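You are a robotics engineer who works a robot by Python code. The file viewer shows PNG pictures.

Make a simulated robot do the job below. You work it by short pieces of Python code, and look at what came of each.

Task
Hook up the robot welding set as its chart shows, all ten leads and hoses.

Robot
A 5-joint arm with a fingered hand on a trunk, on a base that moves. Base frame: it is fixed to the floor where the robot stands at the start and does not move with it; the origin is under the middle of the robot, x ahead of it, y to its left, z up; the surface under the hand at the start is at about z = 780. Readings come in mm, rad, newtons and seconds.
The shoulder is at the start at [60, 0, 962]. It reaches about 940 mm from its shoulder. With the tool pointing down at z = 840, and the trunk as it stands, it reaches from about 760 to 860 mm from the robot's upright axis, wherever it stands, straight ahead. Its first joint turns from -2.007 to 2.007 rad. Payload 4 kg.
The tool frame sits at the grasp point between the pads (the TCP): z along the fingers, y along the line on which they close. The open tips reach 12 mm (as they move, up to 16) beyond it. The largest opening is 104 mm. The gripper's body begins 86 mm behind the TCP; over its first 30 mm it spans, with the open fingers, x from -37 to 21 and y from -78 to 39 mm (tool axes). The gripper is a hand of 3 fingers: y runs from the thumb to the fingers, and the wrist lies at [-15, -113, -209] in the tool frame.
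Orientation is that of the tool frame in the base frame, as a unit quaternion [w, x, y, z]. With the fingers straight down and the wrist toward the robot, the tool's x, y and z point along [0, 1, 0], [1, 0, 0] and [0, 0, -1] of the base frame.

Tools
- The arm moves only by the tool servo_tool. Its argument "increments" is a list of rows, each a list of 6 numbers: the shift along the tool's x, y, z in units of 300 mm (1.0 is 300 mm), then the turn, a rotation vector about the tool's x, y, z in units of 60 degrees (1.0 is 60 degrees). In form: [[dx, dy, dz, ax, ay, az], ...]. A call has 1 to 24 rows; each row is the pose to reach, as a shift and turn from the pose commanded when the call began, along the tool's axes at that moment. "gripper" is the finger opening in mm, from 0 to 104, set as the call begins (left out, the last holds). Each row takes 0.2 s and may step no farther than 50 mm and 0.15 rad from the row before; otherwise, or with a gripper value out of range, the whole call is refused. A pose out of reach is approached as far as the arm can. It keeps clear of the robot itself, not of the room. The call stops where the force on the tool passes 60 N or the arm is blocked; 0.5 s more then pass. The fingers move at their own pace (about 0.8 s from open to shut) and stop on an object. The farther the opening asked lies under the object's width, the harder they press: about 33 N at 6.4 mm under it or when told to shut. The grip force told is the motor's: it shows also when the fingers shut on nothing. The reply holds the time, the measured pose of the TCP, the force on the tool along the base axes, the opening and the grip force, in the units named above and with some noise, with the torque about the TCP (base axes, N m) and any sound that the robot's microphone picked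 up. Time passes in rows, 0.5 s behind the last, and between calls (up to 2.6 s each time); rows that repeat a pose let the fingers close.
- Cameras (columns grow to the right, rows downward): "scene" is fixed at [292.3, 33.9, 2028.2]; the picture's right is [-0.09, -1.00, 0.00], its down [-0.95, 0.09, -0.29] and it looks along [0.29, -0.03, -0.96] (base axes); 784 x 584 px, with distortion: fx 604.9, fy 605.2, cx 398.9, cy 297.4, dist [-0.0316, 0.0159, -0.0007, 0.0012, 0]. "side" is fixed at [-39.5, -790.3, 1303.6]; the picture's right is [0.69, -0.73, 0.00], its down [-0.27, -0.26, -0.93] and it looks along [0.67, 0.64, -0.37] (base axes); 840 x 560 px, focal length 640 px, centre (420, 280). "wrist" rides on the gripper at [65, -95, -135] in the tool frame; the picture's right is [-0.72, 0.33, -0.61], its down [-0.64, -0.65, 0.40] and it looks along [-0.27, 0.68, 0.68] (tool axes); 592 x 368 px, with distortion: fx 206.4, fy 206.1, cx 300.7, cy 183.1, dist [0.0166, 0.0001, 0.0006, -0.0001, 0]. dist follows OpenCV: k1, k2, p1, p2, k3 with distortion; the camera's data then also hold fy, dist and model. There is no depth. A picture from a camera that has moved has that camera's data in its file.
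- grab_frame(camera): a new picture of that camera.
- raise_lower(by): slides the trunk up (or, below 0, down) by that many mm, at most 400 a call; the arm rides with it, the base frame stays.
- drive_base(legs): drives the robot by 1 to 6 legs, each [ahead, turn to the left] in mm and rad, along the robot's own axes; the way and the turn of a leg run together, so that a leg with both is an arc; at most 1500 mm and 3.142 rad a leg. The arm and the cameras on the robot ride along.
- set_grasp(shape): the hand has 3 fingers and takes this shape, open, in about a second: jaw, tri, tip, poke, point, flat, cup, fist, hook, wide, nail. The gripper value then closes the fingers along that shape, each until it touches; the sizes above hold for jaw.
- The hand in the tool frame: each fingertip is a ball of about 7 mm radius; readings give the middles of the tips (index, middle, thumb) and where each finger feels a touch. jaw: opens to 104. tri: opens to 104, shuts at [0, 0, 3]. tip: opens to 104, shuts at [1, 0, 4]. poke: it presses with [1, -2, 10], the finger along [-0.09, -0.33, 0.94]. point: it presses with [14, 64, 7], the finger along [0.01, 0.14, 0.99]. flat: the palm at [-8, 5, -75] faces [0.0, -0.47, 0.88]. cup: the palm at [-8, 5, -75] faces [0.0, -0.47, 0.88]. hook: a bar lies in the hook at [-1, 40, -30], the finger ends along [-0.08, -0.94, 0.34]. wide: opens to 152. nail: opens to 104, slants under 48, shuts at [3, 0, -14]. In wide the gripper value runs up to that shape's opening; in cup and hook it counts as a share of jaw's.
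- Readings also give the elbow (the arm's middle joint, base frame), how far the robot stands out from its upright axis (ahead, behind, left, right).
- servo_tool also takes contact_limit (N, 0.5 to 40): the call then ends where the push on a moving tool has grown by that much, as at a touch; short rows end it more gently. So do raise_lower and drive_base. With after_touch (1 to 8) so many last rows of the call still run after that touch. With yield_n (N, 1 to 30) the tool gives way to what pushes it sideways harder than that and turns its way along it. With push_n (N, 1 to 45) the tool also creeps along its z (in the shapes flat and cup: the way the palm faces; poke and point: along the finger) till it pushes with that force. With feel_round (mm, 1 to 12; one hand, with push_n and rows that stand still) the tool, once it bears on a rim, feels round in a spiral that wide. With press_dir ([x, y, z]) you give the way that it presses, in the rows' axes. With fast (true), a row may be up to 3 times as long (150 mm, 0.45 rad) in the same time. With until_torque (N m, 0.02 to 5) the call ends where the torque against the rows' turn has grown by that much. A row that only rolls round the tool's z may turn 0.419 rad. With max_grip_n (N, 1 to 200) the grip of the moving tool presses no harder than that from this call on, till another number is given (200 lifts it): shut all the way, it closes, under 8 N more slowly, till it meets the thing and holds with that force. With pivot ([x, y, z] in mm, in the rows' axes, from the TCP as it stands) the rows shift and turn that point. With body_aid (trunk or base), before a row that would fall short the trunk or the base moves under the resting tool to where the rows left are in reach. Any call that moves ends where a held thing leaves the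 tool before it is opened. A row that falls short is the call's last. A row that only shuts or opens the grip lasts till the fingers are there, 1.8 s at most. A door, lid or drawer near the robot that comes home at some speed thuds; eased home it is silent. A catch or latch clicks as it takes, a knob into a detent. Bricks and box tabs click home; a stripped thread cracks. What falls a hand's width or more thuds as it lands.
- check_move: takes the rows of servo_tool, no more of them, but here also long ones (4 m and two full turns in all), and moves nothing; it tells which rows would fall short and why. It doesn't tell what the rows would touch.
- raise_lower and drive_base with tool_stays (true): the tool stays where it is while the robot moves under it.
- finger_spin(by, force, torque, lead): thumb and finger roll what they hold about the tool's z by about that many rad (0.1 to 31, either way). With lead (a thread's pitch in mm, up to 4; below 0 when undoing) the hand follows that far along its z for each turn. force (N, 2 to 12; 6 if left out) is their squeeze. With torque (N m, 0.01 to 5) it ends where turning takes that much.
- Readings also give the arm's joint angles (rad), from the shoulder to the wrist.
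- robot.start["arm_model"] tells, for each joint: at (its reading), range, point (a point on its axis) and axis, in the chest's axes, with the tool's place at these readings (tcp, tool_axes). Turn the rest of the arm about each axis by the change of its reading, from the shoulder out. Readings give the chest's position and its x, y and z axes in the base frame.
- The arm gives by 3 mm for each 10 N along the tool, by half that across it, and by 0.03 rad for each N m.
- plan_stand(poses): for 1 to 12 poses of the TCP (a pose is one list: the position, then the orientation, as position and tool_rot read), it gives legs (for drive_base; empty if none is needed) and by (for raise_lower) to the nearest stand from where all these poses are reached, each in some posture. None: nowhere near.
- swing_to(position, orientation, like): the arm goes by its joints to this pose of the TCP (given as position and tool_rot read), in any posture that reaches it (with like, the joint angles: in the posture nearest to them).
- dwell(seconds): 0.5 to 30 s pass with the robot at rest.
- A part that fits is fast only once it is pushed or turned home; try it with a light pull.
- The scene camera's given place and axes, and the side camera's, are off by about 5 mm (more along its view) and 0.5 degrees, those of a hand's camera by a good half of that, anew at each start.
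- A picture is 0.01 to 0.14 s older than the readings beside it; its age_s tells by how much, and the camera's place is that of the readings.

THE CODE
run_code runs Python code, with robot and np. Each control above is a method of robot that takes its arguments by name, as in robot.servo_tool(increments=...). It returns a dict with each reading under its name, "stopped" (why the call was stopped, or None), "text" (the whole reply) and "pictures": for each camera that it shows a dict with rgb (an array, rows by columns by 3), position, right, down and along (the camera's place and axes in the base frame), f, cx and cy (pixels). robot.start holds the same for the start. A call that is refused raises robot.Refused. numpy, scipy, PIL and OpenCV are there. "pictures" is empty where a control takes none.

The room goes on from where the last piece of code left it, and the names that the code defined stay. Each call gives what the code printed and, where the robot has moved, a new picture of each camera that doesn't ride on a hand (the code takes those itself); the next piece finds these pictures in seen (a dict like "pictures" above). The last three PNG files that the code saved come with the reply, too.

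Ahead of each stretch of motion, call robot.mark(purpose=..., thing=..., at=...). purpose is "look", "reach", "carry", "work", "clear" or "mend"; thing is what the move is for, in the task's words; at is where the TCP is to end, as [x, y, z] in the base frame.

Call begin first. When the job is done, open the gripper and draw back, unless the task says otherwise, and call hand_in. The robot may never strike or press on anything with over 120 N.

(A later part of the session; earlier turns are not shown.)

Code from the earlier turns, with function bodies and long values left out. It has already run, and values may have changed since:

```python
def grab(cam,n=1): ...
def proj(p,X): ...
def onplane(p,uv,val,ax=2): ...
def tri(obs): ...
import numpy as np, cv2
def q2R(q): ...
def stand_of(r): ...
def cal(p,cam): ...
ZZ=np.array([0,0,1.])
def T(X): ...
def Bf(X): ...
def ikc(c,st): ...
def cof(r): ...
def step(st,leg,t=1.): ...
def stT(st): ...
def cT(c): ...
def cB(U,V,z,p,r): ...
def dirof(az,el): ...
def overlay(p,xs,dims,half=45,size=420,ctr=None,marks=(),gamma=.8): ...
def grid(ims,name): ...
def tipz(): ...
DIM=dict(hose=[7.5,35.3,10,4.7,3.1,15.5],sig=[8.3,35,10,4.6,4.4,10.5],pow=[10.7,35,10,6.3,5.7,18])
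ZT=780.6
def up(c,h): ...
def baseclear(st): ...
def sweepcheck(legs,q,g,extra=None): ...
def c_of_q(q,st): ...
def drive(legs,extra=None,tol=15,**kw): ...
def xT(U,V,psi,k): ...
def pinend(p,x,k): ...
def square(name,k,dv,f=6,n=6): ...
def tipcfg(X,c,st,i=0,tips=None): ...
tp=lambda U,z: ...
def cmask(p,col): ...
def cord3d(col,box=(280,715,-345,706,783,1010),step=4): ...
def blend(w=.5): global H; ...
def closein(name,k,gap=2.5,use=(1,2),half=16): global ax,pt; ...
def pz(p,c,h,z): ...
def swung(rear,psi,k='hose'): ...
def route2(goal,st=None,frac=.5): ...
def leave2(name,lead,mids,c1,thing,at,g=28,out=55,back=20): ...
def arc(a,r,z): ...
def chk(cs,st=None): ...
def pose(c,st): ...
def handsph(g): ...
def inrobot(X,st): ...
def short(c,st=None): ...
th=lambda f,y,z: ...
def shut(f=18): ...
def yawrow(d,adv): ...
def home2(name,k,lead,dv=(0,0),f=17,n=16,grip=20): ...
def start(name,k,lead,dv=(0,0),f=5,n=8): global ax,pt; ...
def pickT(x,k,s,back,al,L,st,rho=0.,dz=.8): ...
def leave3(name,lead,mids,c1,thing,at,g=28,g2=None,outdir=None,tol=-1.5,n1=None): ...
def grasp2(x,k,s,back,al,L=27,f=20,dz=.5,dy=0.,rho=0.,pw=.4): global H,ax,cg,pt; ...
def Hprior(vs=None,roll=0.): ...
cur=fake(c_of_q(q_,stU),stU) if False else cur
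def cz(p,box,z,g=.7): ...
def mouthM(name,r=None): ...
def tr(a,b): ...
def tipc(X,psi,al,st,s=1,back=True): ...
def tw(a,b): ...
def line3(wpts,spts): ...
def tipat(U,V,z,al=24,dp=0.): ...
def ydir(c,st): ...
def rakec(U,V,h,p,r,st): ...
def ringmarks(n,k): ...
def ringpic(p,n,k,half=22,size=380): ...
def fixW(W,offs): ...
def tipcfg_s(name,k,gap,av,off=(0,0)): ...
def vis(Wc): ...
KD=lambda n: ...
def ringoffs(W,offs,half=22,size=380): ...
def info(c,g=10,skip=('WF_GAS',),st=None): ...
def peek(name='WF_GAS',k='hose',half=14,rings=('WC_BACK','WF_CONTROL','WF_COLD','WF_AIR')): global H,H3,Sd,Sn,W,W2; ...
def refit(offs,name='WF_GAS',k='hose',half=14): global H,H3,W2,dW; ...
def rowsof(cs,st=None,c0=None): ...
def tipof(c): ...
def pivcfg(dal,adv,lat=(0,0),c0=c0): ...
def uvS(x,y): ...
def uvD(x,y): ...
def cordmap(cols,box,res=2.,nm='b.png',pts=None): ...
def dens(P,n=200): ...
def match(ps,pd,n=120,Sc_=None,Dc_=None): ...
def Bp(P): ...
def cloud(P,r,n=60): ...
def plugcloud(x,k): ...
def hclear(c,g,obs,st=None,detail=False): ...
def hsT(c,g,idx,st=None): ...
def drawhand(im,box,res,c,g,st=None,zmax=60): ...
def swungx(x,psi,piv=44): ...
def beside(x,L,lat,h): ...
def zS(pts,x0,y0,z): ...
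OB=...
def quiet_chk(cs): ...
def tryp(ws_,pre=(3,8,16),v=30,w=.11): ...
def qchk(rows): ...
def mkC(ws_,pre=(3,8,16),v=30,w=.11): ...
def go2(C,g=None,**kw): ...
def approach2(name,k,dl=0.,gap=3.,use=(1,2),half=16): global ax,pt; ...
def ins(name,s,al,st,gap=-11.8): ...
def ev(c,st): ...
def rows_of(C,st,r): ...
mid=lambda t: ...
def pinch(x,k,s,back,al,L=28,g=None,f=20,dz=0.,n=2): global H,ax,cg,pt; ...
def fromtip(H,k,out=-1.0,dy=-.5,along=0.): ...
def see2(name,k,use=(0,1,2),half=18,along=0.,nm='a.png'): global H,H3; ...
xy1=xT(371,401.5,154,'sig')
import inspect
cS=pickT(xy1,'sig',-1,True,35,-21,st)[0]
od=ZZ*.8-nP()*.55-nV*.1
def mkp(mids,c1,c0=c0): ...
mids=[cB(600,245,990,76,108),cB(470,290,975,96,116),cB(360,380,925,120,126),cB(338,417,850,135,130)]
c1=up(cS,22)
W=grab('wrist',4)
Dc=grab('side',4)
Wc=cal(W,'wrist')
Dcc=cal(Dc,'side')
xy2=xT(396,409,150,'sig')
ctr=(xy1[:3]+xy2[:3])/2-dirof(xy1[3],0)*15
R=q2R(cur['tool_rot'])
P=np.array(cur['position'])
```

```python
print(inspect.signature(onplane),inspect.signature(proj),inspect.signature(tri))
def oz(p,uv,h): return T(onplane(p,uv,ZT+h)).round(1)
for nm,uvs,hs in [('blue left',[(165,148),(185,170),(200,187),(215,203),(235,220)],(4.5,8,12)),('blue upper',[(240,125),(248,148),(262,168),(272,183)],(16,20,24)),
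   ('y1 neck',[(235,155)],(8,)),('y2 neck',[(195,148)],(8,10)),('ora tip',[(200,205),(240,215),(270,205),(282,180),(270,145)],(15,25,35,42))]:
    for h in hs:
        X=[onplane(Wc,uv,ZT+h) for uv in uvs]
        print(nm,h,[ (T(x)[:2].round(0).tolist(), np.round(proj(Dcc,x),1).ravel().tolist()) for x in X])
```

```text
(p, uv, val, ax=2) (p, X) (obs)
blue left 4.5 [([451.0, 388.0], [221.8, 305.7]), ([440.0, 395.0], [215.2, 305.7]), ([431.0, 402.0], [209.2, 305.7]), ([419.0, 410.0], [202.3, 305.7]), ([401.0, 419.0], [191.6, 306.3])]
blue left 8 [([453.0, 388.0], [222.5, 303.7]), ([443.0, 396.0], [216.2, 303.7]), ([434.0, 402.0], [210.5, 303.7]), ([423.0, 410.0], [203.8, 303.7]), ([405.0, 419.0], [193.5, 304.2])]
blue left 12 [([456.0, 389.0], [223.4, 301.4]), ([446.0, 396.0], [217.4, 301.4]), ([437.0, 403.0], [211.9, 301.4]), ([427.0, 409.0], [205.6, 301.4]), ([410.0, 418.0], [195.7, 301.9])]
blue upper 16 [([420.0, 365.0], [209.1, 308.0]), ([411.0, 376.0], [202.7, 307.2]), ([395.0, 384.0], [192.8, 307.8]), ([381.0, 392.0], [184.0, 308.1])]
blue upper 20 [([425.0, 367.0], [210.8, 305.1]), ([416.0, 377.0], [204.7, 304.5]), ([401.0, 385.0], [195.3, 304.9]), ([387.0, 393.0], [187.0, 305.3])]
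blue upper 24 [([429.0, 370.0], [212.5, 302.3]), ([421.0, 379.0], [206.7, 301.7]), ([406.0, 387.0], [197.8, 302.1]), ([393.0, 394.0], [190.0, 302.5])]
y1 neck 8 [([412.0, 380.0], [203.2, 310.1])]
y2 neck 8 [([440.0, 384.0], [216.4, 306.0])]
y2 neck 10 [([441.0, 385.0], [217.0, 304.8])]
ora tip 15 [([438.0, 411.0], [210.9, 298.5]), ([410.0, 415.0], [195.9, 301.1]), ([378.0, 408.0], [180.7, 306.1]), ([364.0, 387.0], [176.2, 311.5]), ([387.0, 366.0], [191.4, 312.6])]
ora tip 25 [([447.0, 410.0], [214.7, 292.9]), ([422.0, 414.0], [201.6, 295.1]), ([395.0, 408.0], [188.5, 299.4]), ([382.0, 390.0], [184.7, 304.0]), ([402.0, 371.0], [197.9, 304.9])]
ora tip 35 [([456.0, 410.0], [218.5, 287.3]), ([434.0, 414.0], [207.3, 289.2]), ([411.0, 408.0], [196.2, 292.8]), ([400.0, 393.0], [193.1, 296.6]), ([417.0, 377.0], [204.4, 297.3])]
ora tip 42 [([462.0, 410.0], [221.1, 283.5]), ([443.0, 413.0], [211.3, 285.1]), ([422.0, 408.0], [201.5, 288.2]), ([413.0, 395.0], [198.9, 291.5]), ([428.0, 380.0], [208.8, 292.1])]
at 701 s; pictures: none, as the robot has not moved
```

```python
st=stand_of(cur)
xy1=xT(371.5,402.5,152.5,'sig'); xy2=xT(399.5,407,150,'sig'); xy2[2]+=1
bl=[(500,372,815),(460,368,812),(437,373,810),(410,389,807.5),(396,395,806),(383,407,799),(385,415,794),(394,419,790),(412,415,786),(431,402,786),(451,388,787),(500,357,803)]
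OB['blueT']=cloud(np.array([Bf(np.array(p,float)) for p in bl]),4.6,90)
OB['y2']=plugcloud(xy2,'sig')
ob={n:OB[n] for n in ('blueT','y2','ora','redP','wht')}
for al in (10,20,28,35,45,55,65):
    for rho in (0,):
        cg_,e,_,_,_=pickT(xy1,'sig',-1,True,al,5,st,rho=rho)
        print(al,rho,'mis %.0f'%np.degrees(e),info(cg_,22,skip=()),hclear(cg_,22,ob))
```

```text
10 0 mis -37 (array([373.9, 403.9, 775.3, 128.1, 163.7]), 're 469 m 0.15', [('tips', 1.8), ('table', 2.7), ('PS_PLUS', 122.4)]) {'blueT': (87.9, 20), 'y2': (-8.7, 2), 'ora': (-8.2, 17), 'redP': (-0.7, 44), 'wht': (105.5, 16)}
20 0 mis -27 (array([371.9, 405.5, 776.3, 131.4, 148.8]), 're 481 m 0.40', [('tips', 1.8), ('table', 2.7), ('PS_PLUS', 110.0)]) {'blueT': (87.6, 36), 'y2': (-10.2, 2), 'ora': (-4.3, 18), 'redP': (-9.5, 46), 'wht': (99.6, 16)}
28 0 mis -21 (array([370.2, 406.3, 777.4, 135.2, 138.5]), 're 495 m 0.41', [('tips', 1.8), ('table', 2.6), ('PS_PLUS', 96.9)]) {'blueT': (75.8, 36), 'y2': (-8.8, 2), 'ora': (-3.6, 20), 'redP': (0.9, 47), 'wht': (96.1, 16)}
35 0 mis -16 (array([368.7, 406.8, 778.5, 139.1, 130.7]), 're 511 m 0.43', [('tips', 1.8), ('table', 2.4), ('PS_PLUS', 85.1)]) {'blueT': (65.5, 36), 'y2': (-7.4, 2), 'ora': (-7.0, 21), 'redP': (4.1, 43), 'wht': (93.7, 16)}
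45 0 mis -11 (array([366.7, 407.2, 780.3, 145.6, 121. ]), 're 537 m 0.44', [('tips', 1.8), ('table', 2.2), ('PS_PLUS', 71.7)]) {'blueT': (51.2, 36), 'y2': (-5.9, 2), 'ora': (-10.2, 21), 'redP': (-20.4, 43), 'wht': (91.2, 16)}
55 0 mis -8 (array([365.1, 407.5, 782.5, 152.7, 112.8]), 're 563 m 0.45', [('tips', 1.8), ('table', 1.9), ('PS_PLUS', 67.1)]) {'blueT': (38.0, 36), 'y2': (-4.8, 2), 'ora': (-16.4, 22), 'redP': (-29.7, 43), 'wht': (89.7, 16)}
65 0 mis -5 (array([364. , 407.6, 784.9, 160.3, 105.7]), 're 589 m 0.35', [('table', -9.5), ('tips', 1.8), ('WC_BACK', 44.1)]) {'blueT': (25.8, 36), 'y2': (-4.0, 2), 'ora': (-16.8, 37), 'redP': (-19.6, 36), 'wht': (88.8, 16)}
at 701 s; pictures: none, as the robot has not moved
```

```python
Q=cloud(np.array(bl,float),4.6,90); print(T(Q[0,:3]),Q[0])
if np.linalg.norm(T(Q[0,:3])-np.array(bl[0]))<3: OB['blueT']=Q
ob={n:OB[n] for n in ('blueT','y2','ora','redP','wht')}
for leg in ([0,0],[100,.15],[140,.25],[180,.3],[220,.4]):
    s2=step(st,leg); print(leg,np.round(stT(s2),0),'base',baseclear(s2))
    for al,L in ((30,4),(35,4),(35,28)):
        x_=xy1.copy()
        if L>20: x_[:3]+=dirof(x_[3],0)*62
        cg_,e,_,_,_=pickT(x_,'sig',-1,True,al,L,s2)
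        print('   ',al,L,'mis %.0f'%np.degrees(e),'J1 %.0f'%np.degrees(ikc(cg_,s2)[0][0]),info(cg_,22,skip=(),st=s2)[:2],hclear(cg_,22,ob,st=s2))
    for nm in ('RB_SENSOR','WF_CRASH'):
        for s in (-1,1):
            c_=ins(nm,s,35,s2); print('      ',nm,s,info(c_,26,skip=(nm,),st=s2))
```

```text
[500. 372. 815.] [566.87 258.93 815.     4.6 ]
[0, 0] [  48.  400.  -78. 1159.] base 380.2828371008239
    30 4 mis -19 J1 -88 (array([368.8, 406.9, 777.7, 136.2, 136.2]), 're 499 m 0.42') {'blueT': (-11.0, 13), 'y2': (-7.4, 2), 'ora': (-4.1, 21), 'redP': (4.5, 47), 'wht': (94.6, 16)}
    35 4 mis -16 J1 -88 (array([367.8, 407.2, 778.5, 139.1, 130.7]), 're 511 m 0.43') {'blueT': (-11.8, 13), 'y2': (-6.4, 2), 'ora': (-6.8, 21), 'redP': (4.9, 43), 'wht': (93.0, 16)}
    35 28 mis -12 J1 -92 (array([333.6, 424.2, 778.5, 139.1, 130.7]), 're 484 m 0.35') {'blueT': (18.8, 17), 'y2': (26.1, 17), 'ora': (16.7, 21), 'redP': (34.0, 45), 'wht': (66.3, 16)}
       RB_SENSOR -1 (array([ 704.3,  -38.3,  909.3,   58.8, -144.4]), 're 611 m 0.48', [('RB', 12.6), ('WF', 21.9), ('RB_BUS', 45.8)])
       RB_SENSOR 1 (array([699.5, -26.4, 902.9,  57.1,  75.5]), 're 606 m 0.86', [('RB_BUS', 3.1), ('RB', 22.0), ('WF', 28.4)])
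       WF_CRASH -1 (array([ 704.8,   87.5,  908.6,   61.2, -133.5]), 're 569 m 0.67', [('WF_POWER', -2.3), ('WF', 12.1), ('WF_GAS', 35.4)])
       WF_CRASH 1 (array([699.9, 100.1, 903.4,  60.1,  86.3]), 're 557 m 1.00', [('WF', 21.5), ('WF_POWER', 27.7), ('RB', 43.5)])
[100, 0.15] [  76.  303.  -70. 1159.] base 434.02662150324056
    30 4 mis -1 J1 -98 (array([367.2, 404.7, 777.7, 136.2, 136.2]), 're 497 m 0.25') {'blueT': (-7.3, 13), 'y2': (-1.7, 2), 'ora': (4.1, 21), 'redP': (23.8, 35), 'wht': (84.8, 16)}
    35 4 mis 2 J1 -97 (array([366.1, 404.7, 778.5, 139.1, 130.7]), 're 509 m 0.26') {'blueT': (-6.3, 13), 'y2': (-0.7, 2), 'ora': (2.8, 21), 'redP': (16.6, 35), 'wht': (83.5, 16)}
    35 28 mis 8 J1 -103 (array([332. , 421.3, 778.5, 139.1, 130.7]), 're 491 m 0.16') {'blueT': (24.6, 35), 'y2': (38.2, 13), 'ora': (19.6, 36), 'redP': (47.6, 35), 'wht': (56.9, 16)}
       RB_SENSOR -1 (array([ 704.3,  -37.9,  908.8,   60.4, -137.7]), 're 543 m 0.60', [('RB', 12.6), ('WF', 21.2), ('RB_BUS', 43.2)])
       RB_SENSOR 1 (array([699.5, -25.6, 903.2,  59. ,  81.8]), 're 534 m 0.95', [('RB_BUS', 1.7), ('RB', 22.0), ('WF', 29.1)])
       WF_CRASH -1 (array([ 704.8,   88. ,  908.1,   62.2, -125.3]), 're 513 m 0.82', [('WF_POWER', 1.1), ('WF', 12.1), ('WF_GAS', 37.1)])
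       WF_CRASH 1 (array([699.9, 100.9, 903.8,  61.5,  94.2]), 're 495 m 0.79', [('WF', 21.6), ('WF_POWER', 30.3), ('RB', 43.5)])
[140, 0.25] [  93.  267.  -64. 1159.] base 454.4412243064532
    30 4 mis 6 J1 -99 (array([366.7, 403.6, 777.7, 136.2, 136.2]), 're 496 m 0.22') {'blueT': (-5.4, 2), 'y2': (0.6, 2), 'ora': (7.4, 21), 'redP': (22.3, 35), 'wht': (81.6, 16)}
    35 4 mis 9 J1 -99 (array([365.6, 403.5, 778.5, 139.1, 130.7]), 're 508 m 0.23') {'blueT': (-4.7, 2), 'y2': (1.6, 2), 'ora': (4.5, 36), 'redP': (15.7, 12), 'wht': (75.6, 45)}
    35 28 mis 16 J1 -105 (array([331.7, 420. , 778.5, 139.1, 130.7]), 're 494 m 0.12') {'blueT': (22.5, 35), 'y2': (38.1, 35), 'ora': (18.1, 36), 'redP': (47.3, 35), 'wht': (54.2, 16)}
       RB_SENSOR -1 (array([ 704.3,  -37.7,  908.7,   60.9, -135.2]), 're 511 m 0.64', [('RB', 12.6), ('WF', 20.9), ('RB_BUS', 42.3)])
       RB_SENSOR 1 (array([699.5, -25.3, 903.3,  59.5,  83.9]), 're 501 m 0.81', [('RB_BUS', 1.4), ('RB', 22.0), ('WF', 29.4)])
       WF_CRASH -1 (array([ 704.8,   88.2,  907.9,   62.4, -122.1]), 're 485 m 0.75', [('WF_POWER', 2.2), ('WF', 12.1), ('WF_GAS', 37.8)])
       WF_CRASH 1 (array([699.9, 101.2, 904. ,  61.8,  97.2]), 're 466 m 0.67', [('WF', 21.6), ('WF_POWER', 31.3), ('RB', 43.5)])
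[180, 0.3] [ 110.  231.  -61. 1159.] base 477.5839266145854
    30 4 mis 13 J1 -103 (array([366.4, 402.6, 777.7, 136.2, 136.2]), 're 503 m 0.15') {'blueT': (-3.7, 2), 'y2': (2.8, 2), 'ora': (8.6, 36), 'redP': (20.2, 12), 'wht': (75.3, 45)}
    35 4 mis 16 J1 -103 (array([365.4, 402.3, 778.5, 139.1, 130.7]), 're 514 m 0.16') {'blueT': (-2.8, 2), 'y2': (3.8, 2), 'ora': (2.4, 36), 'redP': (14.1, 12), 'wht': (62.1, 45)}
    35 28 mis 23 J1 -109 (array([331.5, 418.7, 778.5, 139.1, 130.7]), 're 504 m 0.05') {'blueT': (18.1, 11), 'y2': (34.6, 11), 'ora': (17.7, 35), 'redP': (47.8, 11), 'wht': (51.6, 16)}
       RB_SENSOR -1 (array([ 704.3,  -37.5,  908.5,   61.3, -132.3]), 're 483 m 0.69', [('RB', 12.6), ('WF', 20.7), ('RB_BUS', 41.2)])
       RB_SENSOR 1 (array([699.5, -25. , 903.4,  60.1,  86.6]), 're 470 m 0.69', [('RB_BUS', 1.2), ('RB', 22.0), ('WF', 29.7)])
       WF_CRASH -1 (array([ 704.8,   88.4,  907.8,   62.6, -118.5]), 're 463 m 0.66', [('WF_POWER', 3.5), ('WF', 12.1), ('WF_GAS', 38.6)])
       WF_CRASH 1 (array([699.9, 101.6, 904.2,  62.2, 100.7]), 're 440 m 0.57', [('WF', 21.6), ('WF_POWER', 32.4), ('WF_AIR', 43.0)])
[220, 0.4] [ 134.  198.  -56. 1159.] base 497.12360328626806
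    30 4 mis 20 J1 -105 (array([366.3, 401.5, 777.7, 136.2, 136.2]), 're 504 m 0.12') {'blueT': (-1.7, 2), 'y2': (5.0, 2), 'ora': (7.5, 36), 'redP': (18.4, 10), 'wht': (66.2, 45)}
    35 4 mis 24 J1 -104 (array([365.2, 401.1, 778.5, 139.1, 130.7]), 're 516 m 0.13') {'blueT': (-0.8, 2), 'y2': (6.0, 2), 'ora': (1.7, 36), 'redP': (13.8, 11), 'wht': (52.8, 45)}
    35 28 mis 30 J1 -111 (array([331.5, 417.5, 778.5, 139.1, 130.7]), 're 511 m 0.02') {'blueT': (14.1, 11), 'y2': (30.6, 10), 'ora': (15.0, 35), 'redP': (47.4, 10), 'wht': (49.4, 44)}
       RB_SENSOR -1 (array([ 704.3,  -37.4,  908.3,   61.7, -130. ]), 're 448 m 0.60', [('RB', 12.6), ('WF', 20.5), ('RB_BUS', 40.4)])
       RB_SENSOR 1 (array([699.5, -24.8, 903.5,  60.5,  88.5]), 're 434 m 0.55', [('RB_BUS', 1.1), ('RB', 22.0), ('WF', 30.0)])
       WF_CRASH -1 (array([ 704.8,   88.7,  907.6,   62.7, -115.2]), 're 432 m 0.54', [('WF_POWER', 4.7), ('WF', 12.1), ('WF_GAS', 39.3)])
       WF_CRASH 1 (array([699.9, 101.9, 904.4,  62.4, 103.7]), 're 408 m 0.46', [('WF', 21.6), ('WF_POWER', 33.4), ('WF_AIR', 42.3)])
at 701 s; pictures: none, as the robot has not moved
```

```python
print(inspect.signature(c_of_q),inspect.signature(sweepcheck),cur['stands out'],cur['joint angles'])
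q=np.array(cur['joint angles']); 
for leg in ([95,.32],[100,.36],[90,.33]):
    print(leg,np.round(stT(step(st,leg)),1))
    for t in (0,.33,.66,1):
        s2=step(st,leg,t); c_=c_of_q(q,s2); print('  ',cT(c_).round(0),hclear(c_,28,ob,st=s2))
    cg_,e,_,_,_=pickT(xy1,'sig',-1,True,35,4,s2); print('  mis %.0f'%np.degrees(e),info(cg_,22,skip=(),st=s2)[:2],hclear(cg_,22,ob,st=s2))
    print('  ',info(ins('RB_SENSOR',-1,35,s2),26,skip=('RB_SENSOR',),st=s2),info(ins('WF_CRASH',-1,35,s2),26,skip=('WF_CRASH',),st=s2))
    print('  ',sweepcheck([leg]) if False else '')
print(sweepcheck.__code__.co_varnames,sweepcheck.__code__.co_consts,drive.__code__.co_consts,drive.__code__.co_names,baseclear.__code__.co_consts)
cz(Dc,(0,150,330,560),3,.7).save('a.png')
```

```text
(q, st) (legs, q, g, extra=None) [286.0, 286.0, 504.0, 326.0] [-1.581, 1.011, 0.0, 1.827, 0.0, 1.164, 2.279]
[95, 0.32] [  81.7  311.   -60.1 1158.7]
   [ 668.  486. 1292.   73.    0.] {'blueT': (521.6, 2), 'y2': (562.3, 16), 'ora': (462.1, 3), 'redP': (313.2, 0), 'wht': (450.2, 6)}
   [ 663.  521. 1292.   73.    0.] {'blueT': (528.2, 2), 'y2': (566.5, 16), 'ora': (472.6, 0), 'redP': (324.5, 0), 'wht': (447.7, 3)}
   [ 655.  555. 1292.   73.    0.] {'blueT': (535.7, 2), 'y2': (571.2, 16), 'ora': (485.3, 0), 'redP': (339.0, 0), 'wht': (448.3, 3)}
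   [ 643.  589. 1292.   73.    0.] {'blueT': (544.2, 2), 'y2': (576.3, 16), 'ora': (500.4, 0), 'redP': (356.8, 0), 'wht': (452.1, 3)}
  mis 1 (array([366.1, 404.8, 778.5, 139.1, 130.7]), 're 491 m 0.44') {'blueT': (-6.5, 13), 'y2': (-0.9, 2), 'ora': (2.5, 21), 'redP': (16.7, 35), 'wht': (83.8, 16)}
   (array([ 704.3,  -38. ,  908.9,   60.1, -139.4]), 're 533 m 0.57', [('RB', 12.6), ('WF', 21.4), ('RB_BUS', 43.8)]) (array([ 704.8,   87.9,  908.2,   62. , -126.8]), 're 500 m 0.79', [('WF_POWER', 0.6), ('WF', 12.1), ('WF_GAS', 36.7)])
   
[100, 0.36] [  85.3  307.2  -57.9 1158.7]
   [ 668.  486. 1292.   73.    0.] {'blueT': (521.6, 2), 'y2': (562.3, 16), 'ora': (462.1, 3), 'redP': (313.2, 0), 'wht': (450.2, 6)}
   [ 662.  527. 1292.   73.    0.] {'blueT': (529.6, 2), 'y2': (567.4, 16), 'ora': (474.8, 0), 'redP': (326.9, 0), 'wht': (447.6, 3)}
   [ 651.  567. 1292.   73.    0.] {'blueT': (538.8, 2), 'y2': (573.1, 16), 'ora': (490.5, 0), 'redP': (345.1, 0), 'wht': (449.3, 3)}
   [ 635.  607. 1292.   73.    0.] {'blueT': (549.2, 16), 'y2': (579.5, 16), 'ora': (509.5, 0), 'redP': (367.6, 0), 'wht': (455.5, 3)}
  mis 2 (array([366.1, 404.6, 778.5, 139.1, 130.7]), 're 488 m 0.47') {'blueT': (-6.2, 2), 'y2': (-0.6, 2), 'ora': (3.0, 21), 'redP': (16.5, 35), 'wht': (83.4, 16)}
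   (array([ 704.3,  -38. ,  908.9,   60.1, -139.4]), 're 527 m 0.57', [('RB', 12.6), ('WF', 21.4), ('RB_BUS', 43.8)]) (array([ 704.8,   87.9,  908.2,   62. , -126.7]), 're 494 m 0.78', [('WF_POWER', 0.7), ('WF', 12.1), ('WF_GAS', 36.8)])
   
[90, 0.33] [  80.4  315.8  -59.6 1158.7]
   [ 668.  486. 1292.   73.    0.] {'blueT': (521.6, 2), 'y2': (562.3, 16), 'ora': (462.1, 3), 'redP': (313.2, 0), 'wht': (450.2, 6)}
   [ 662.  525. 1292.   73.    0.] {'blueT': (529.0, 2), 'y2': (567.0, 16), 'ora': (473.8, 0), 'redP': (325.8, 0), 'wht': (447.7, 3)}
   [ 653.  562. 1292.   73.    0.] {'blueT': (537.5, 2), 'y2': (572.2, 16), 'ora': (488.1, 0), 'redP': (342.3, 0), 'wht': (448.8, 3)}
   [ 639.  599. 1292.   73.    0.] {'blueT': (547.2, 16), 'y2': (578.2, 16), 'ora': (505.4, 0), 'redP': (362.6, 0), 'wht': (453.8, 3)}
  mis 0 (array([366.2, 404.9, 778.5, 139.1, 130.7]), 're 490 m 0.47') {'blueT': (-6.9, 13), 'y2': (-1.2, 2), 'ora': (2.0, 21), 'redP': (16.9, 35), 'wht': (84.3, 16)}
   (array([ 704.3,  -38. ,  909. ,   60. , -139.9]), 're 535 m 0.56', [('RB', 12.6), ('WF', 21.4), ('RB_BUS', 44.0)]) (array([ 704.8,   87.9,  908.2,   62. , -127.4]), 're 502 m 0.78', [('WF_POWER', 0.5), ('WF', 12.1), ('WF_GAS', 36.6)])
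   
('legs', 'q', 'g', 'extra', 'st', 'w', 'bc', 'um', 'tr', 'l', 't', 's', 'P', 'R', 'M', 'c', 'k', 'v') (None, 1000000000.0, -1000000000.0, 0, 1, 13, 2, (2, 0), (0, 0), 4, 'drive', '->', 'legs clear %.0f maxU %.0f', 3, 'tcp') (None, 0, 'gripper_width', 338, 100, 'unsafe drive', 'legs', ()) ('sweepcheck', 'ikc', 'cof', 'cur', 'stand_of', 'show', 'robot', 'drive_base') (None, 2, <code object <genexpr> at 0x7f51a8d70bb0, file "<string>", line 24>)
at 701 s; pictures: a.png
```

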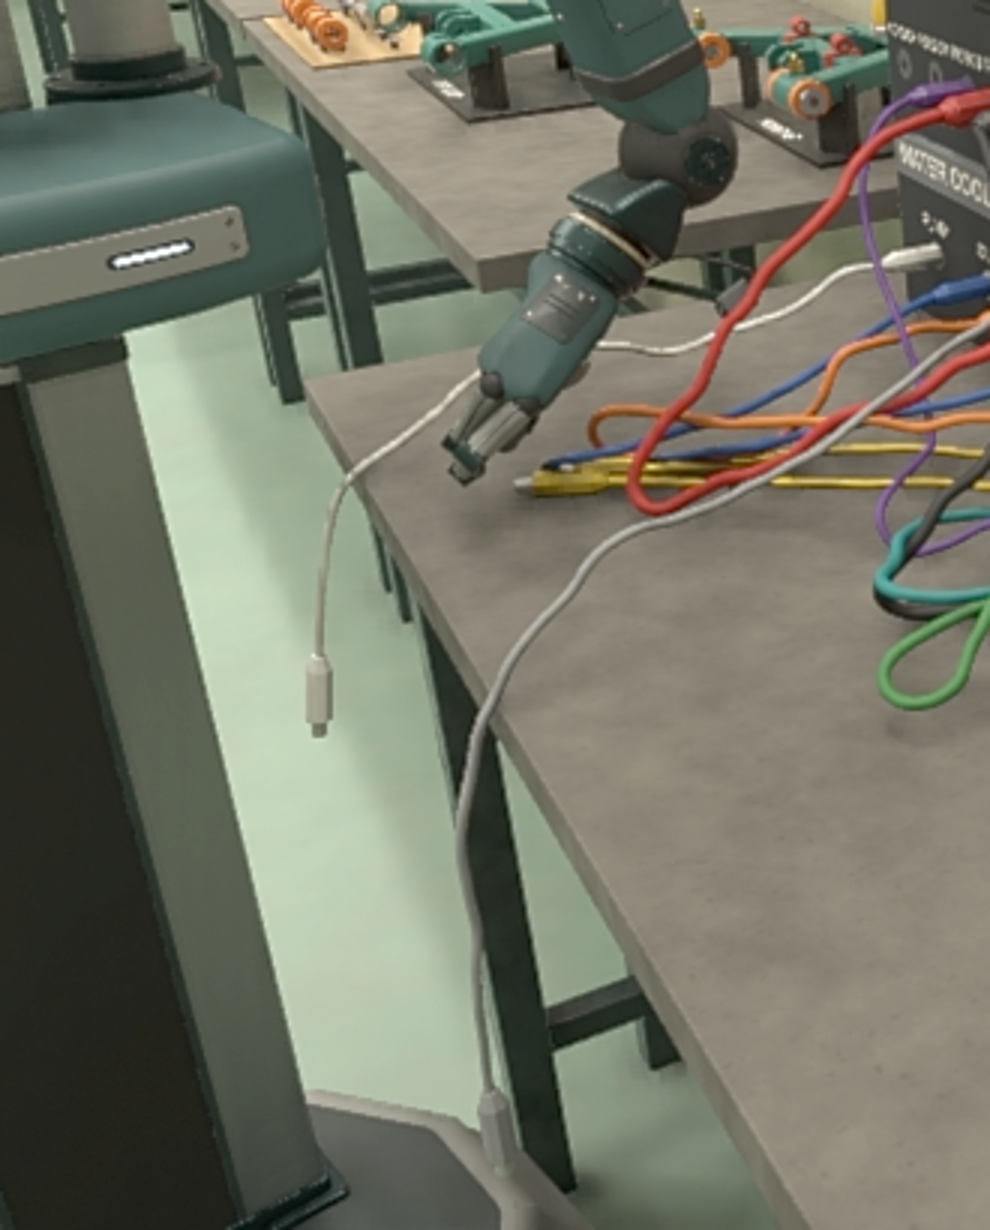

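```python
q=ikc(cof(cur),st)[0]; print(q)
for leg in ([95,.32],[100,.36],[92,.34]):
    print(leg,np.round(stT(step(st,leg)),1))
    for t in (0,.33,.66,1):
        s2=step(st,leg,t); c_=c_of_q(q,s2); print('  ',cT(c_).round(0),hclear(c_,28,ob,st=s2))
    print(sweepcheck([leg],q,28))
print(cT(pickT(xy1,'sig',-1,True,35,-21,step(st,[95,.32]))[0]))
```

```text
[-1.58  1.01  1.82  1.17  2.28]
[95, 0.32] [  81.7  311.   -60.1 1158.7]
   [344. 418. 801. 139. 131.] {'blueT': (17.4, 13), 'y2': (25.8, 13), 'ora': (20.7, 20), 'redP': (17.0, 44), 'wht': (77.9, 16)}
   [348. 419. 801. 139. 131.] {'blueT': (18.0, 2), 'y2': (26.6, 13), 'ora': (24.9, 20), 'redP': (34.9, 44), 'wht': (74.1, 16)}
   [352. 420. 801. 139. 131.] {'blueT': (18.5, 2), 'y2': (26.9, 2), 'ora': (28.3, 21), 'redP': (46.6, 35), 'wht': (70.0, 16)}
   [356. 422. 801. 139. 131.] {'blueT': (18.7, 0), 'y2': (27.9, 2), 'ora': (27.0, 36), 'redP': (43.5, 12), 'wht': (65.8, 16)}
drive [[95.0, 0.32]] -> [  81.74  311.01  -60.15 1158.7 ] legs clear 380 maxU 82 [('tips', 24.1), ('table', 24.6), ('PS_ROBOT', 105.6)] tcp [[356.0, 422.0, 801.0]]
(np.float64(24.10497256093936), np.float64(380.2828371008239), np.float64(81.7400350658737))
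[100, 0.36] [  85.3  307.2  -57.9 1158.7]
   [344. 418. 801. 139. 131.] {'blueT': (17.4, 13), 'y2': (25.8, 13), 'ora': (20.7, 20), 'redP': (17.0, 44), 'wht': (77.9, 16)}
   [348. 421. 801. 139. 131.] {'blueT': (19.6, 2), 'y2': (28.2, 2), 'ora': (26.7, 21), 'redP': (39.3, 44), 'wht': (71.5, 16)}
   [352. 425. 801. 139. 131.] {'blueT': (22.3, 2), 'y2': (30.6, 2), 'ora': (29.7, 36), 'redP': (48.6, 35), 'wht': (64.8, 16)}
   [355. 429. 801. 139. 131.] {'blueT': (17.5, 0), 'y2': (30.1, 0), 'ora': (26.1, 35), 'redP': (47.4, 12), 'wht': (58.0, 16)}
drive [[100.0, 0.36]] -> [  85.31  307.18  -57.86 1158.7 ] legs clear 380 maxU 85 [('tips', 24.1), ('table', 24.6), ('PS_ROBOT', 106.4)] tcp [[355.0, 429.0, 801.0]]
(np.float64(24.10497256093936), np.float64(380.2828371008239), np.float64(85.31242338245906))
[92, 0.34] [  81.5  314.2  -59.  1158.7]
   [344. 418. 801. 139. 131.] {'blueT': (17.4, 13), 'y2': (25.8, 13), 'ora': (20.7, 20), 'redP': (17.0, 44), 'wht': (77.9, 16)}
   [347. 422. 801. 139. 131.] {'blueT': (20.1, 2), 'y2': (28.7, 2), 'ora': (26.9, 21), 'redP': (38.8, 44), 'wht': (71.1, 16)}
   [351. 426. 801. 139. 131.] {'blueT': (23.3, 2), 'y2': (31.5, 2), 'ora': (30.4, 36), 'redP': (49.7, 35), 'wht': (64.1, 16)}
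   [354. 430. 801. 139. 131.] {'blueT': (19.2, 0), 'y2': (31.5, 0), 'ora': (27.2, 35), 'redP': (49.1, 12), 'wht': (56.9, 16)}
drive [[92.0, 0.34]] -> [  81.52  314.18  -59.   1158.7 ] legs clear 380 maxU 82 [('tips', 24.1), ('table', 24.6), ('PS_ROBOT', 106.6)] tcp [[354.0, 430.0, 801.0]]
(np.float64(24.10497256093936), np.float64(380.2828371008239), np.float64(81.5220860542767))
[343.68 415.67 778.47 139.14 130.68]
at 701 s; pictures: none, as the robot has not moved
```

```python
robot.mark(purpose='reach',thing='yellow plug',at=cS[:3].tolist())
drive([[98,.335]])
st=stand_of(cur); W=grab('wrist',4); Dc=grab('side',6)
Wc=cal(W,'wrist'); Dcc=cal(Dc,'side')
grid([[overlay(p,[xy1,xy2],[DIM['sig']]*2,half=50,size=700,ctr=ctr,gamma=.7) for p in (Wc,Dcc)],[overlay(p,[],[],half=50,size=700,ctr=ctr,gamma=.7) for p in (Wc,Dcc)]],'a.png')
R=q2R(cur['tool_rot']);P=np.array(cur['position'])
for t in cur['fingertips']: print(T(P+R@np.array(t)).round(1))
```

```text
drive [[98.0, 0.34]] -> [  83.46  308.51  -59.29 1158.7 ] legs clear 380 maxU 83 [('tips', 24.1), ('table', 24.6), ('PS_ROBOT', 105.8)] tcp [[356.0, 423.0, 801.0]]
t 702.4 stop None c [356.03 417.81 800.4  139.33 130.53] st [  82.83  306.78  -59.98 1159.1 ] F [-0.66 -0.24  0.1 ] g 27.7 0.1 
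[356.4 395.3 810.7]
[375.3 413.6 843.9]
[373.8 435.1 812.4]
at 702 s; pictures: scene, side, a.png
```

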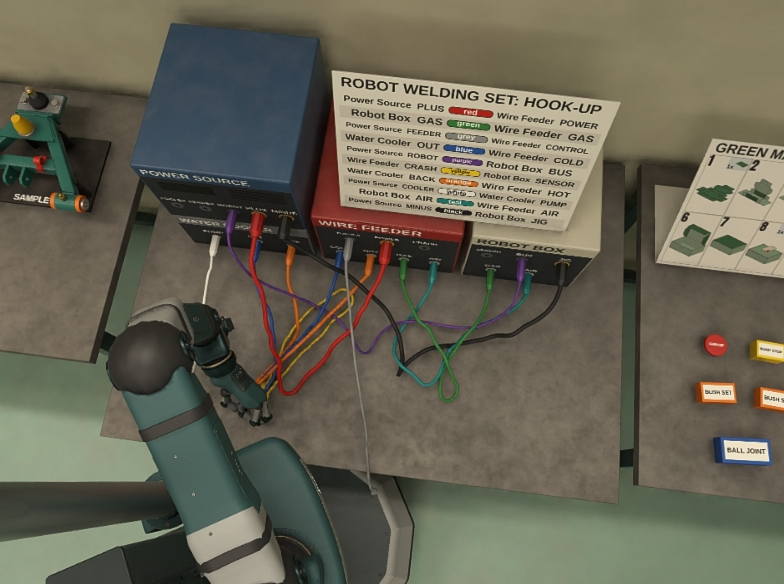

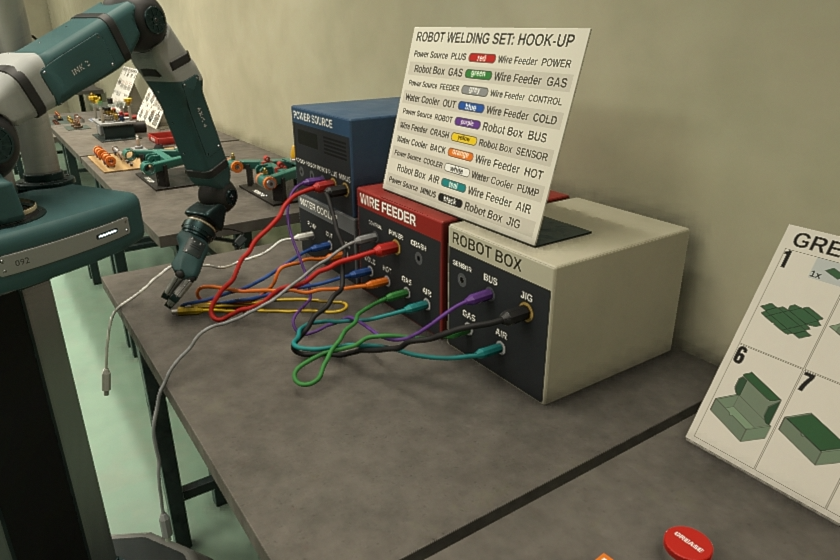

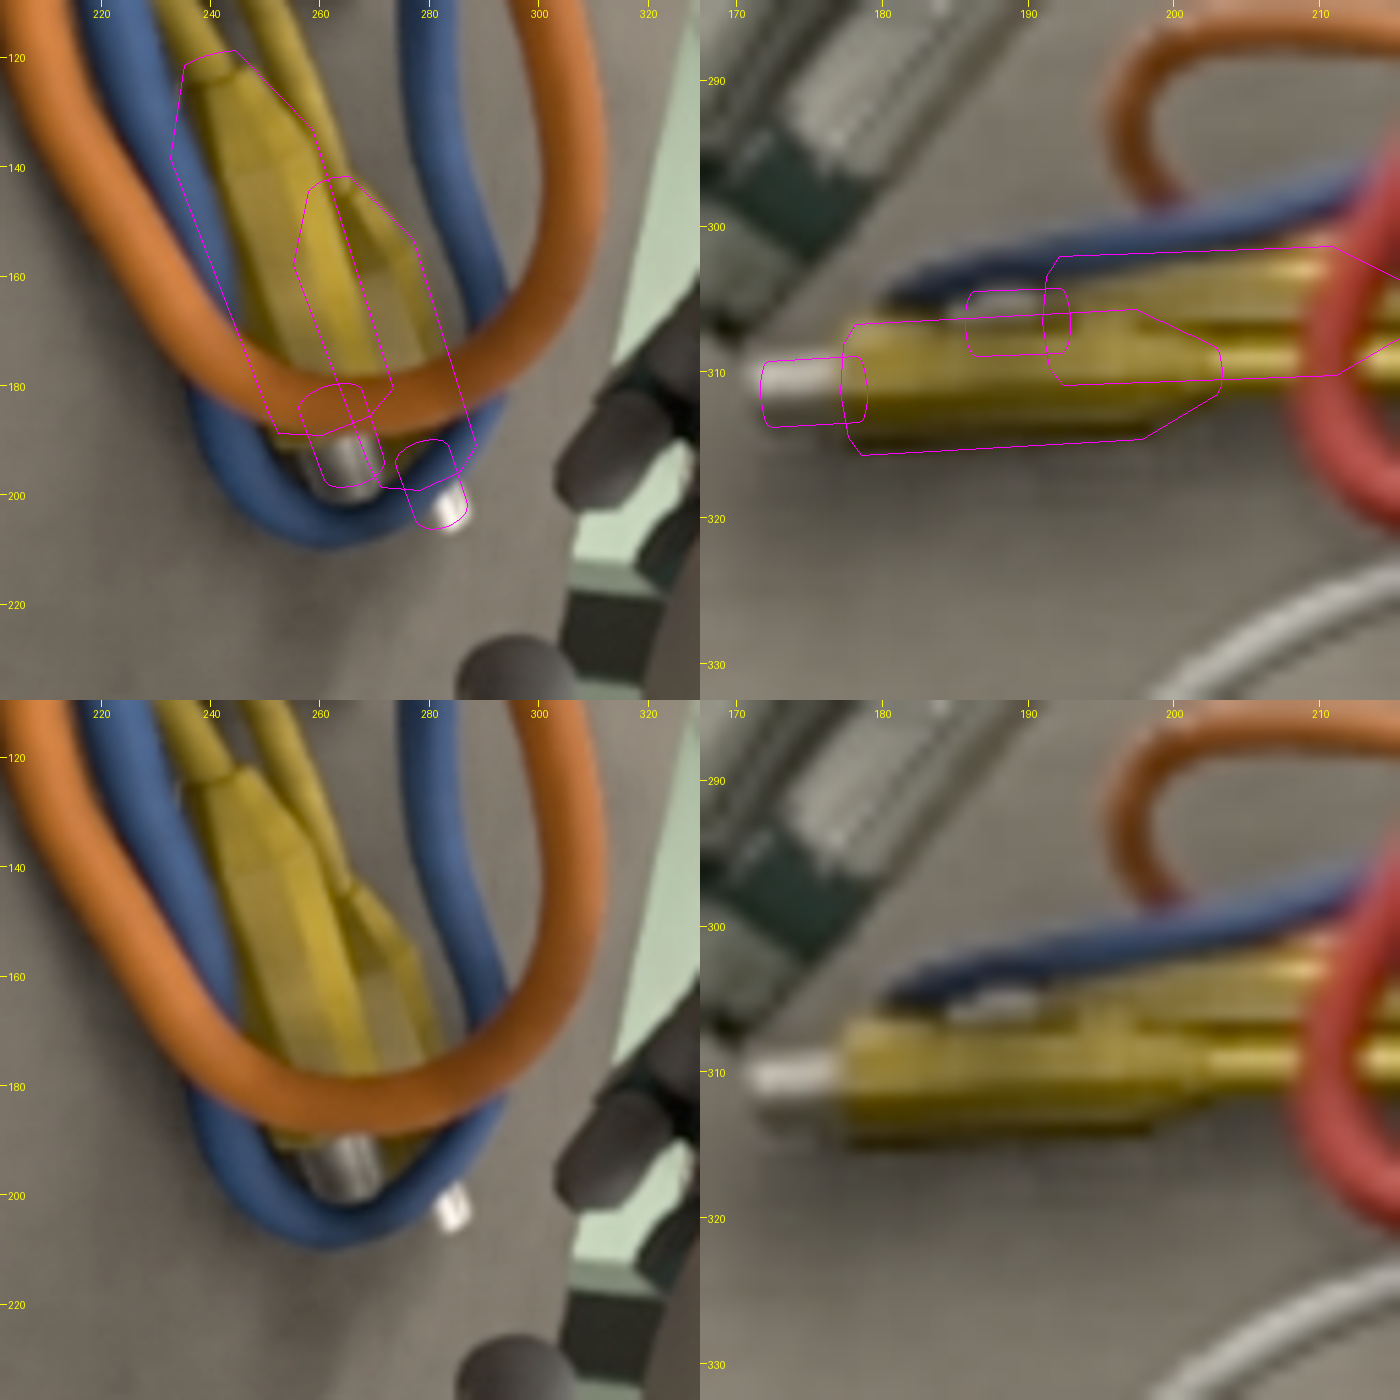

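```python
xy1=xT(371.3,402.0,153,'sig'); xy2=xT(398,407.5,151,'sig'); xy2[2]+=1
def pk(x,L,al=35,dz=0.): return up(pickT(x,'sig',-1,True,al,L,stand_of(cur))[0],dz)
C=[pk(xy1,-9,dz=14),pk(xy1,-7,dz=6),pk(xy1,-4,dz=1.5),pk(xy1,0),pk(xy1,3.5),pk(xy1,4.5)]
for c in C: print(cT(c).round(1),hclear(c,25,ob))
print(qchk(rowsof(C)))
robot.mark(purpose='reach',thing='yellow plug',at=C[-1][:3].tolist())
go2(C,g=25); print(tipz(),cur['ft_force'])
W=grab('wrist',4); Dc=grab('side',6); Wc=cal(W,'wrist'); Dcc=cal(Dc,'side')
grid([[overlay(p,[],[],half=50,size=700,ctr=xy1[:3],gamma=.7) for p in (Wc,Dcc)]],'a.png')
R=q2R(cur['tool_rot']);P=np.array(cur['position'])
for t in cur['fingertips']: X=P+R@np.array(t); e=X-xy1[:3]; a=dirof(xy1[3],0); print(T(X).round(1),'L %.1f lat %.1f'%(-e@a,e@np.cross(ZZ,a)))
```

```text
[354.2 409.8 792.5 139.1 130.7] {'blueT': (7.9, 2), 'y2': (16.8, 2), 'ora': (18.4, 21), 'redP': (35.2, 35), 'wht': (76.0, 16)}
[356.  408.9 784.5 139.1 130.7] {'blueT': (3.3, 2), 'y2': (11.8, 2), 'ora': (11.2, 21), 'redP': (28.4, 35), 'wht': (75.7, 16)}
[358.7 407.6 780.  139.1 130.7] {'blueT': (0.4, 2), 'y2': (7.9, 2), 'ora': (6.6, 21), 'redP': (23.3, 35), 'wht': (77.2, 16)}
[362.3 405.9 778.5 139.1 130.7] {'blueT': (-2.9, 2), 'y2': (3.6, 2), 'ora': (3.9, 21), 'redP': (19.4, 35), 'wht': (80.0, 16)}
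[365.4 404.4 778.5 139.1 130.7] {'blueT': (-5.7, 2), 'y2': (-0.0, 2), 'ora': (3.0, 21), 'redP': (16.8, 35), 'wht': (82.4, 16)}
[366.3 404.  778.5 139.1 130.7] {'blueT': (-6.3, 2), 'y2': (-1.0, 2), 'ora': (2.7, 21), 'redP': (16.2, 35), 'wht': (83.1, 16)}
every row is in reach
t 703.9 stop None c [367.23 403.75 780.2  139.04 130.56] st [  82.88  306.58  -59.98 1159.1 ] F [-0.8   0.85  0.9 ] g 25.7 0.0 
    joints allow a turn about the tool's z of : [0.0, 0.0]
[ 9.17 11.79] [-0.6, 1.0, 0.9]
[367.7 381.5 789.8] L 6.1 lat 19.9
[386.1 398.3 823.8] L 14.8 lat -3.4
[384.9 418.8 792.4] L 4.4 lat -21.2
at 704 s; pictures: scene, side, a.png
```

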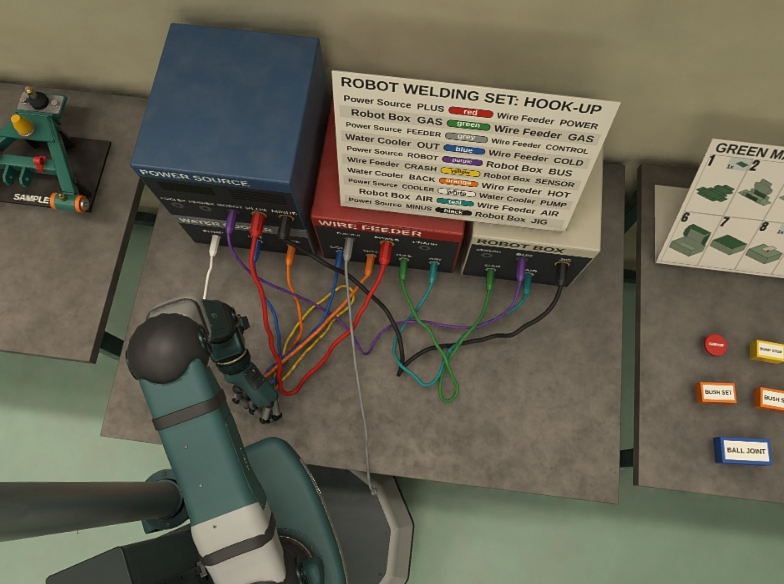

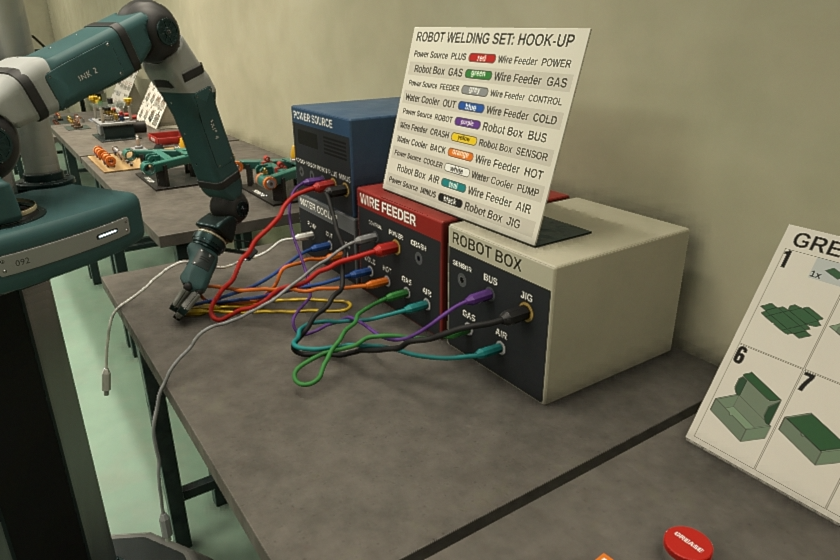

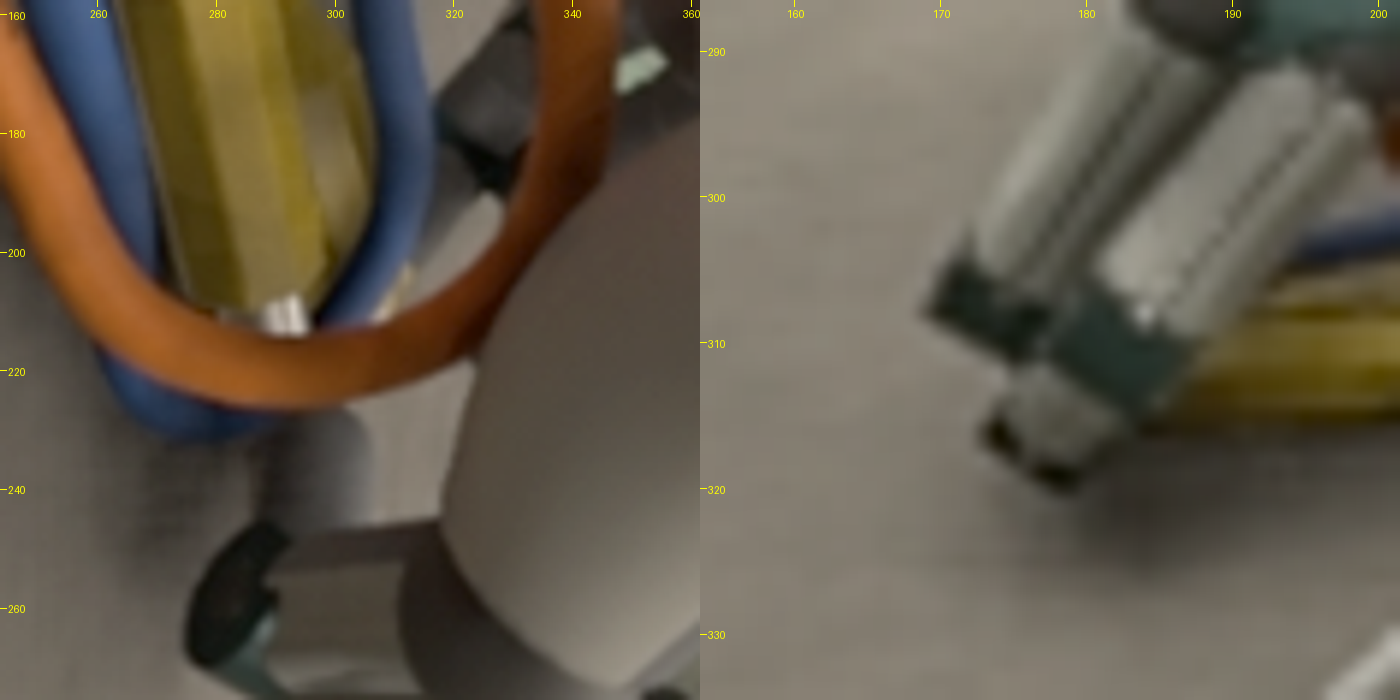

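```python
go2([up(cof(cur),-1.9)]); print(tipz(),cur['ft_force'])
ok=shut(14); print(ok,cur['gripper_width'],cur['touch'])
W=grab('wrist',4); Dc=grab('side',6); Wc=cal(W,'wrist'); Dcc=cal(Dc,'side')
grid([[overlay(p,[],[],half=50,size=700,ctr=xy1[:3],gamma=.7) for p in (Wc,Dcc)]],'a.png')
def tipsL(x):
    R=q2R(cur['tool_rot']);P=np.array(cur['position'])
    for t in cur['fingertips']: X=P+R@np.array(t); e=X-x[:3]; a=dirof(x[3],0); print(T(X).round(1),'L %.1f lat %.1f'%(-e@a,e@np.cross(ZZ,a)))
tipsL(xy1)
```

```text
t 704.6 stop None c [367.43 404.71 778.1  139.   130.55] st [  82.78  306.56  -59.98 1159.1 ] F [-1.08  0.28  2.9 ] g 26.1 0.0 
    joints allow a turn about the tool's z of : [0.0, 0.0]
[7.06 8.67] [-1.0, 0.5, 2.9]
t 706.3 stop None c [367.59 404.44 778.3  139.04 130.61] st [  82.8   306.46  -59.98 1159.1 ] F [-1.35  0.12  1.8 ] g 9.8 10.3 
    mean force : [-1.09, 0.59, 1.57]
    touch : [[6.2, 6.8, -14.6], None, [1.6, -4.3, -14.9]]
    joints allow a turn about the tool's z of : [0.0, 0.0]
[[3.9, 11.5, -15.4], [-9.0, -4.3, -55.0], [1.5, -9.6, -17.0]] [ 8.07 10.79]
True 9.8 [[6.2, 6.8, -14.6], None, [1.6, -4.3, -14.9]]
[373.5 388.9 788.7] L 7.9 lat 10.7
[391.2 397.9 828.5] L 19.6 lat -5.4
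[381.6 408.4 791.4] L 6.3 lat -10.4
at 707 s; pictures: scene, side, a.png
```

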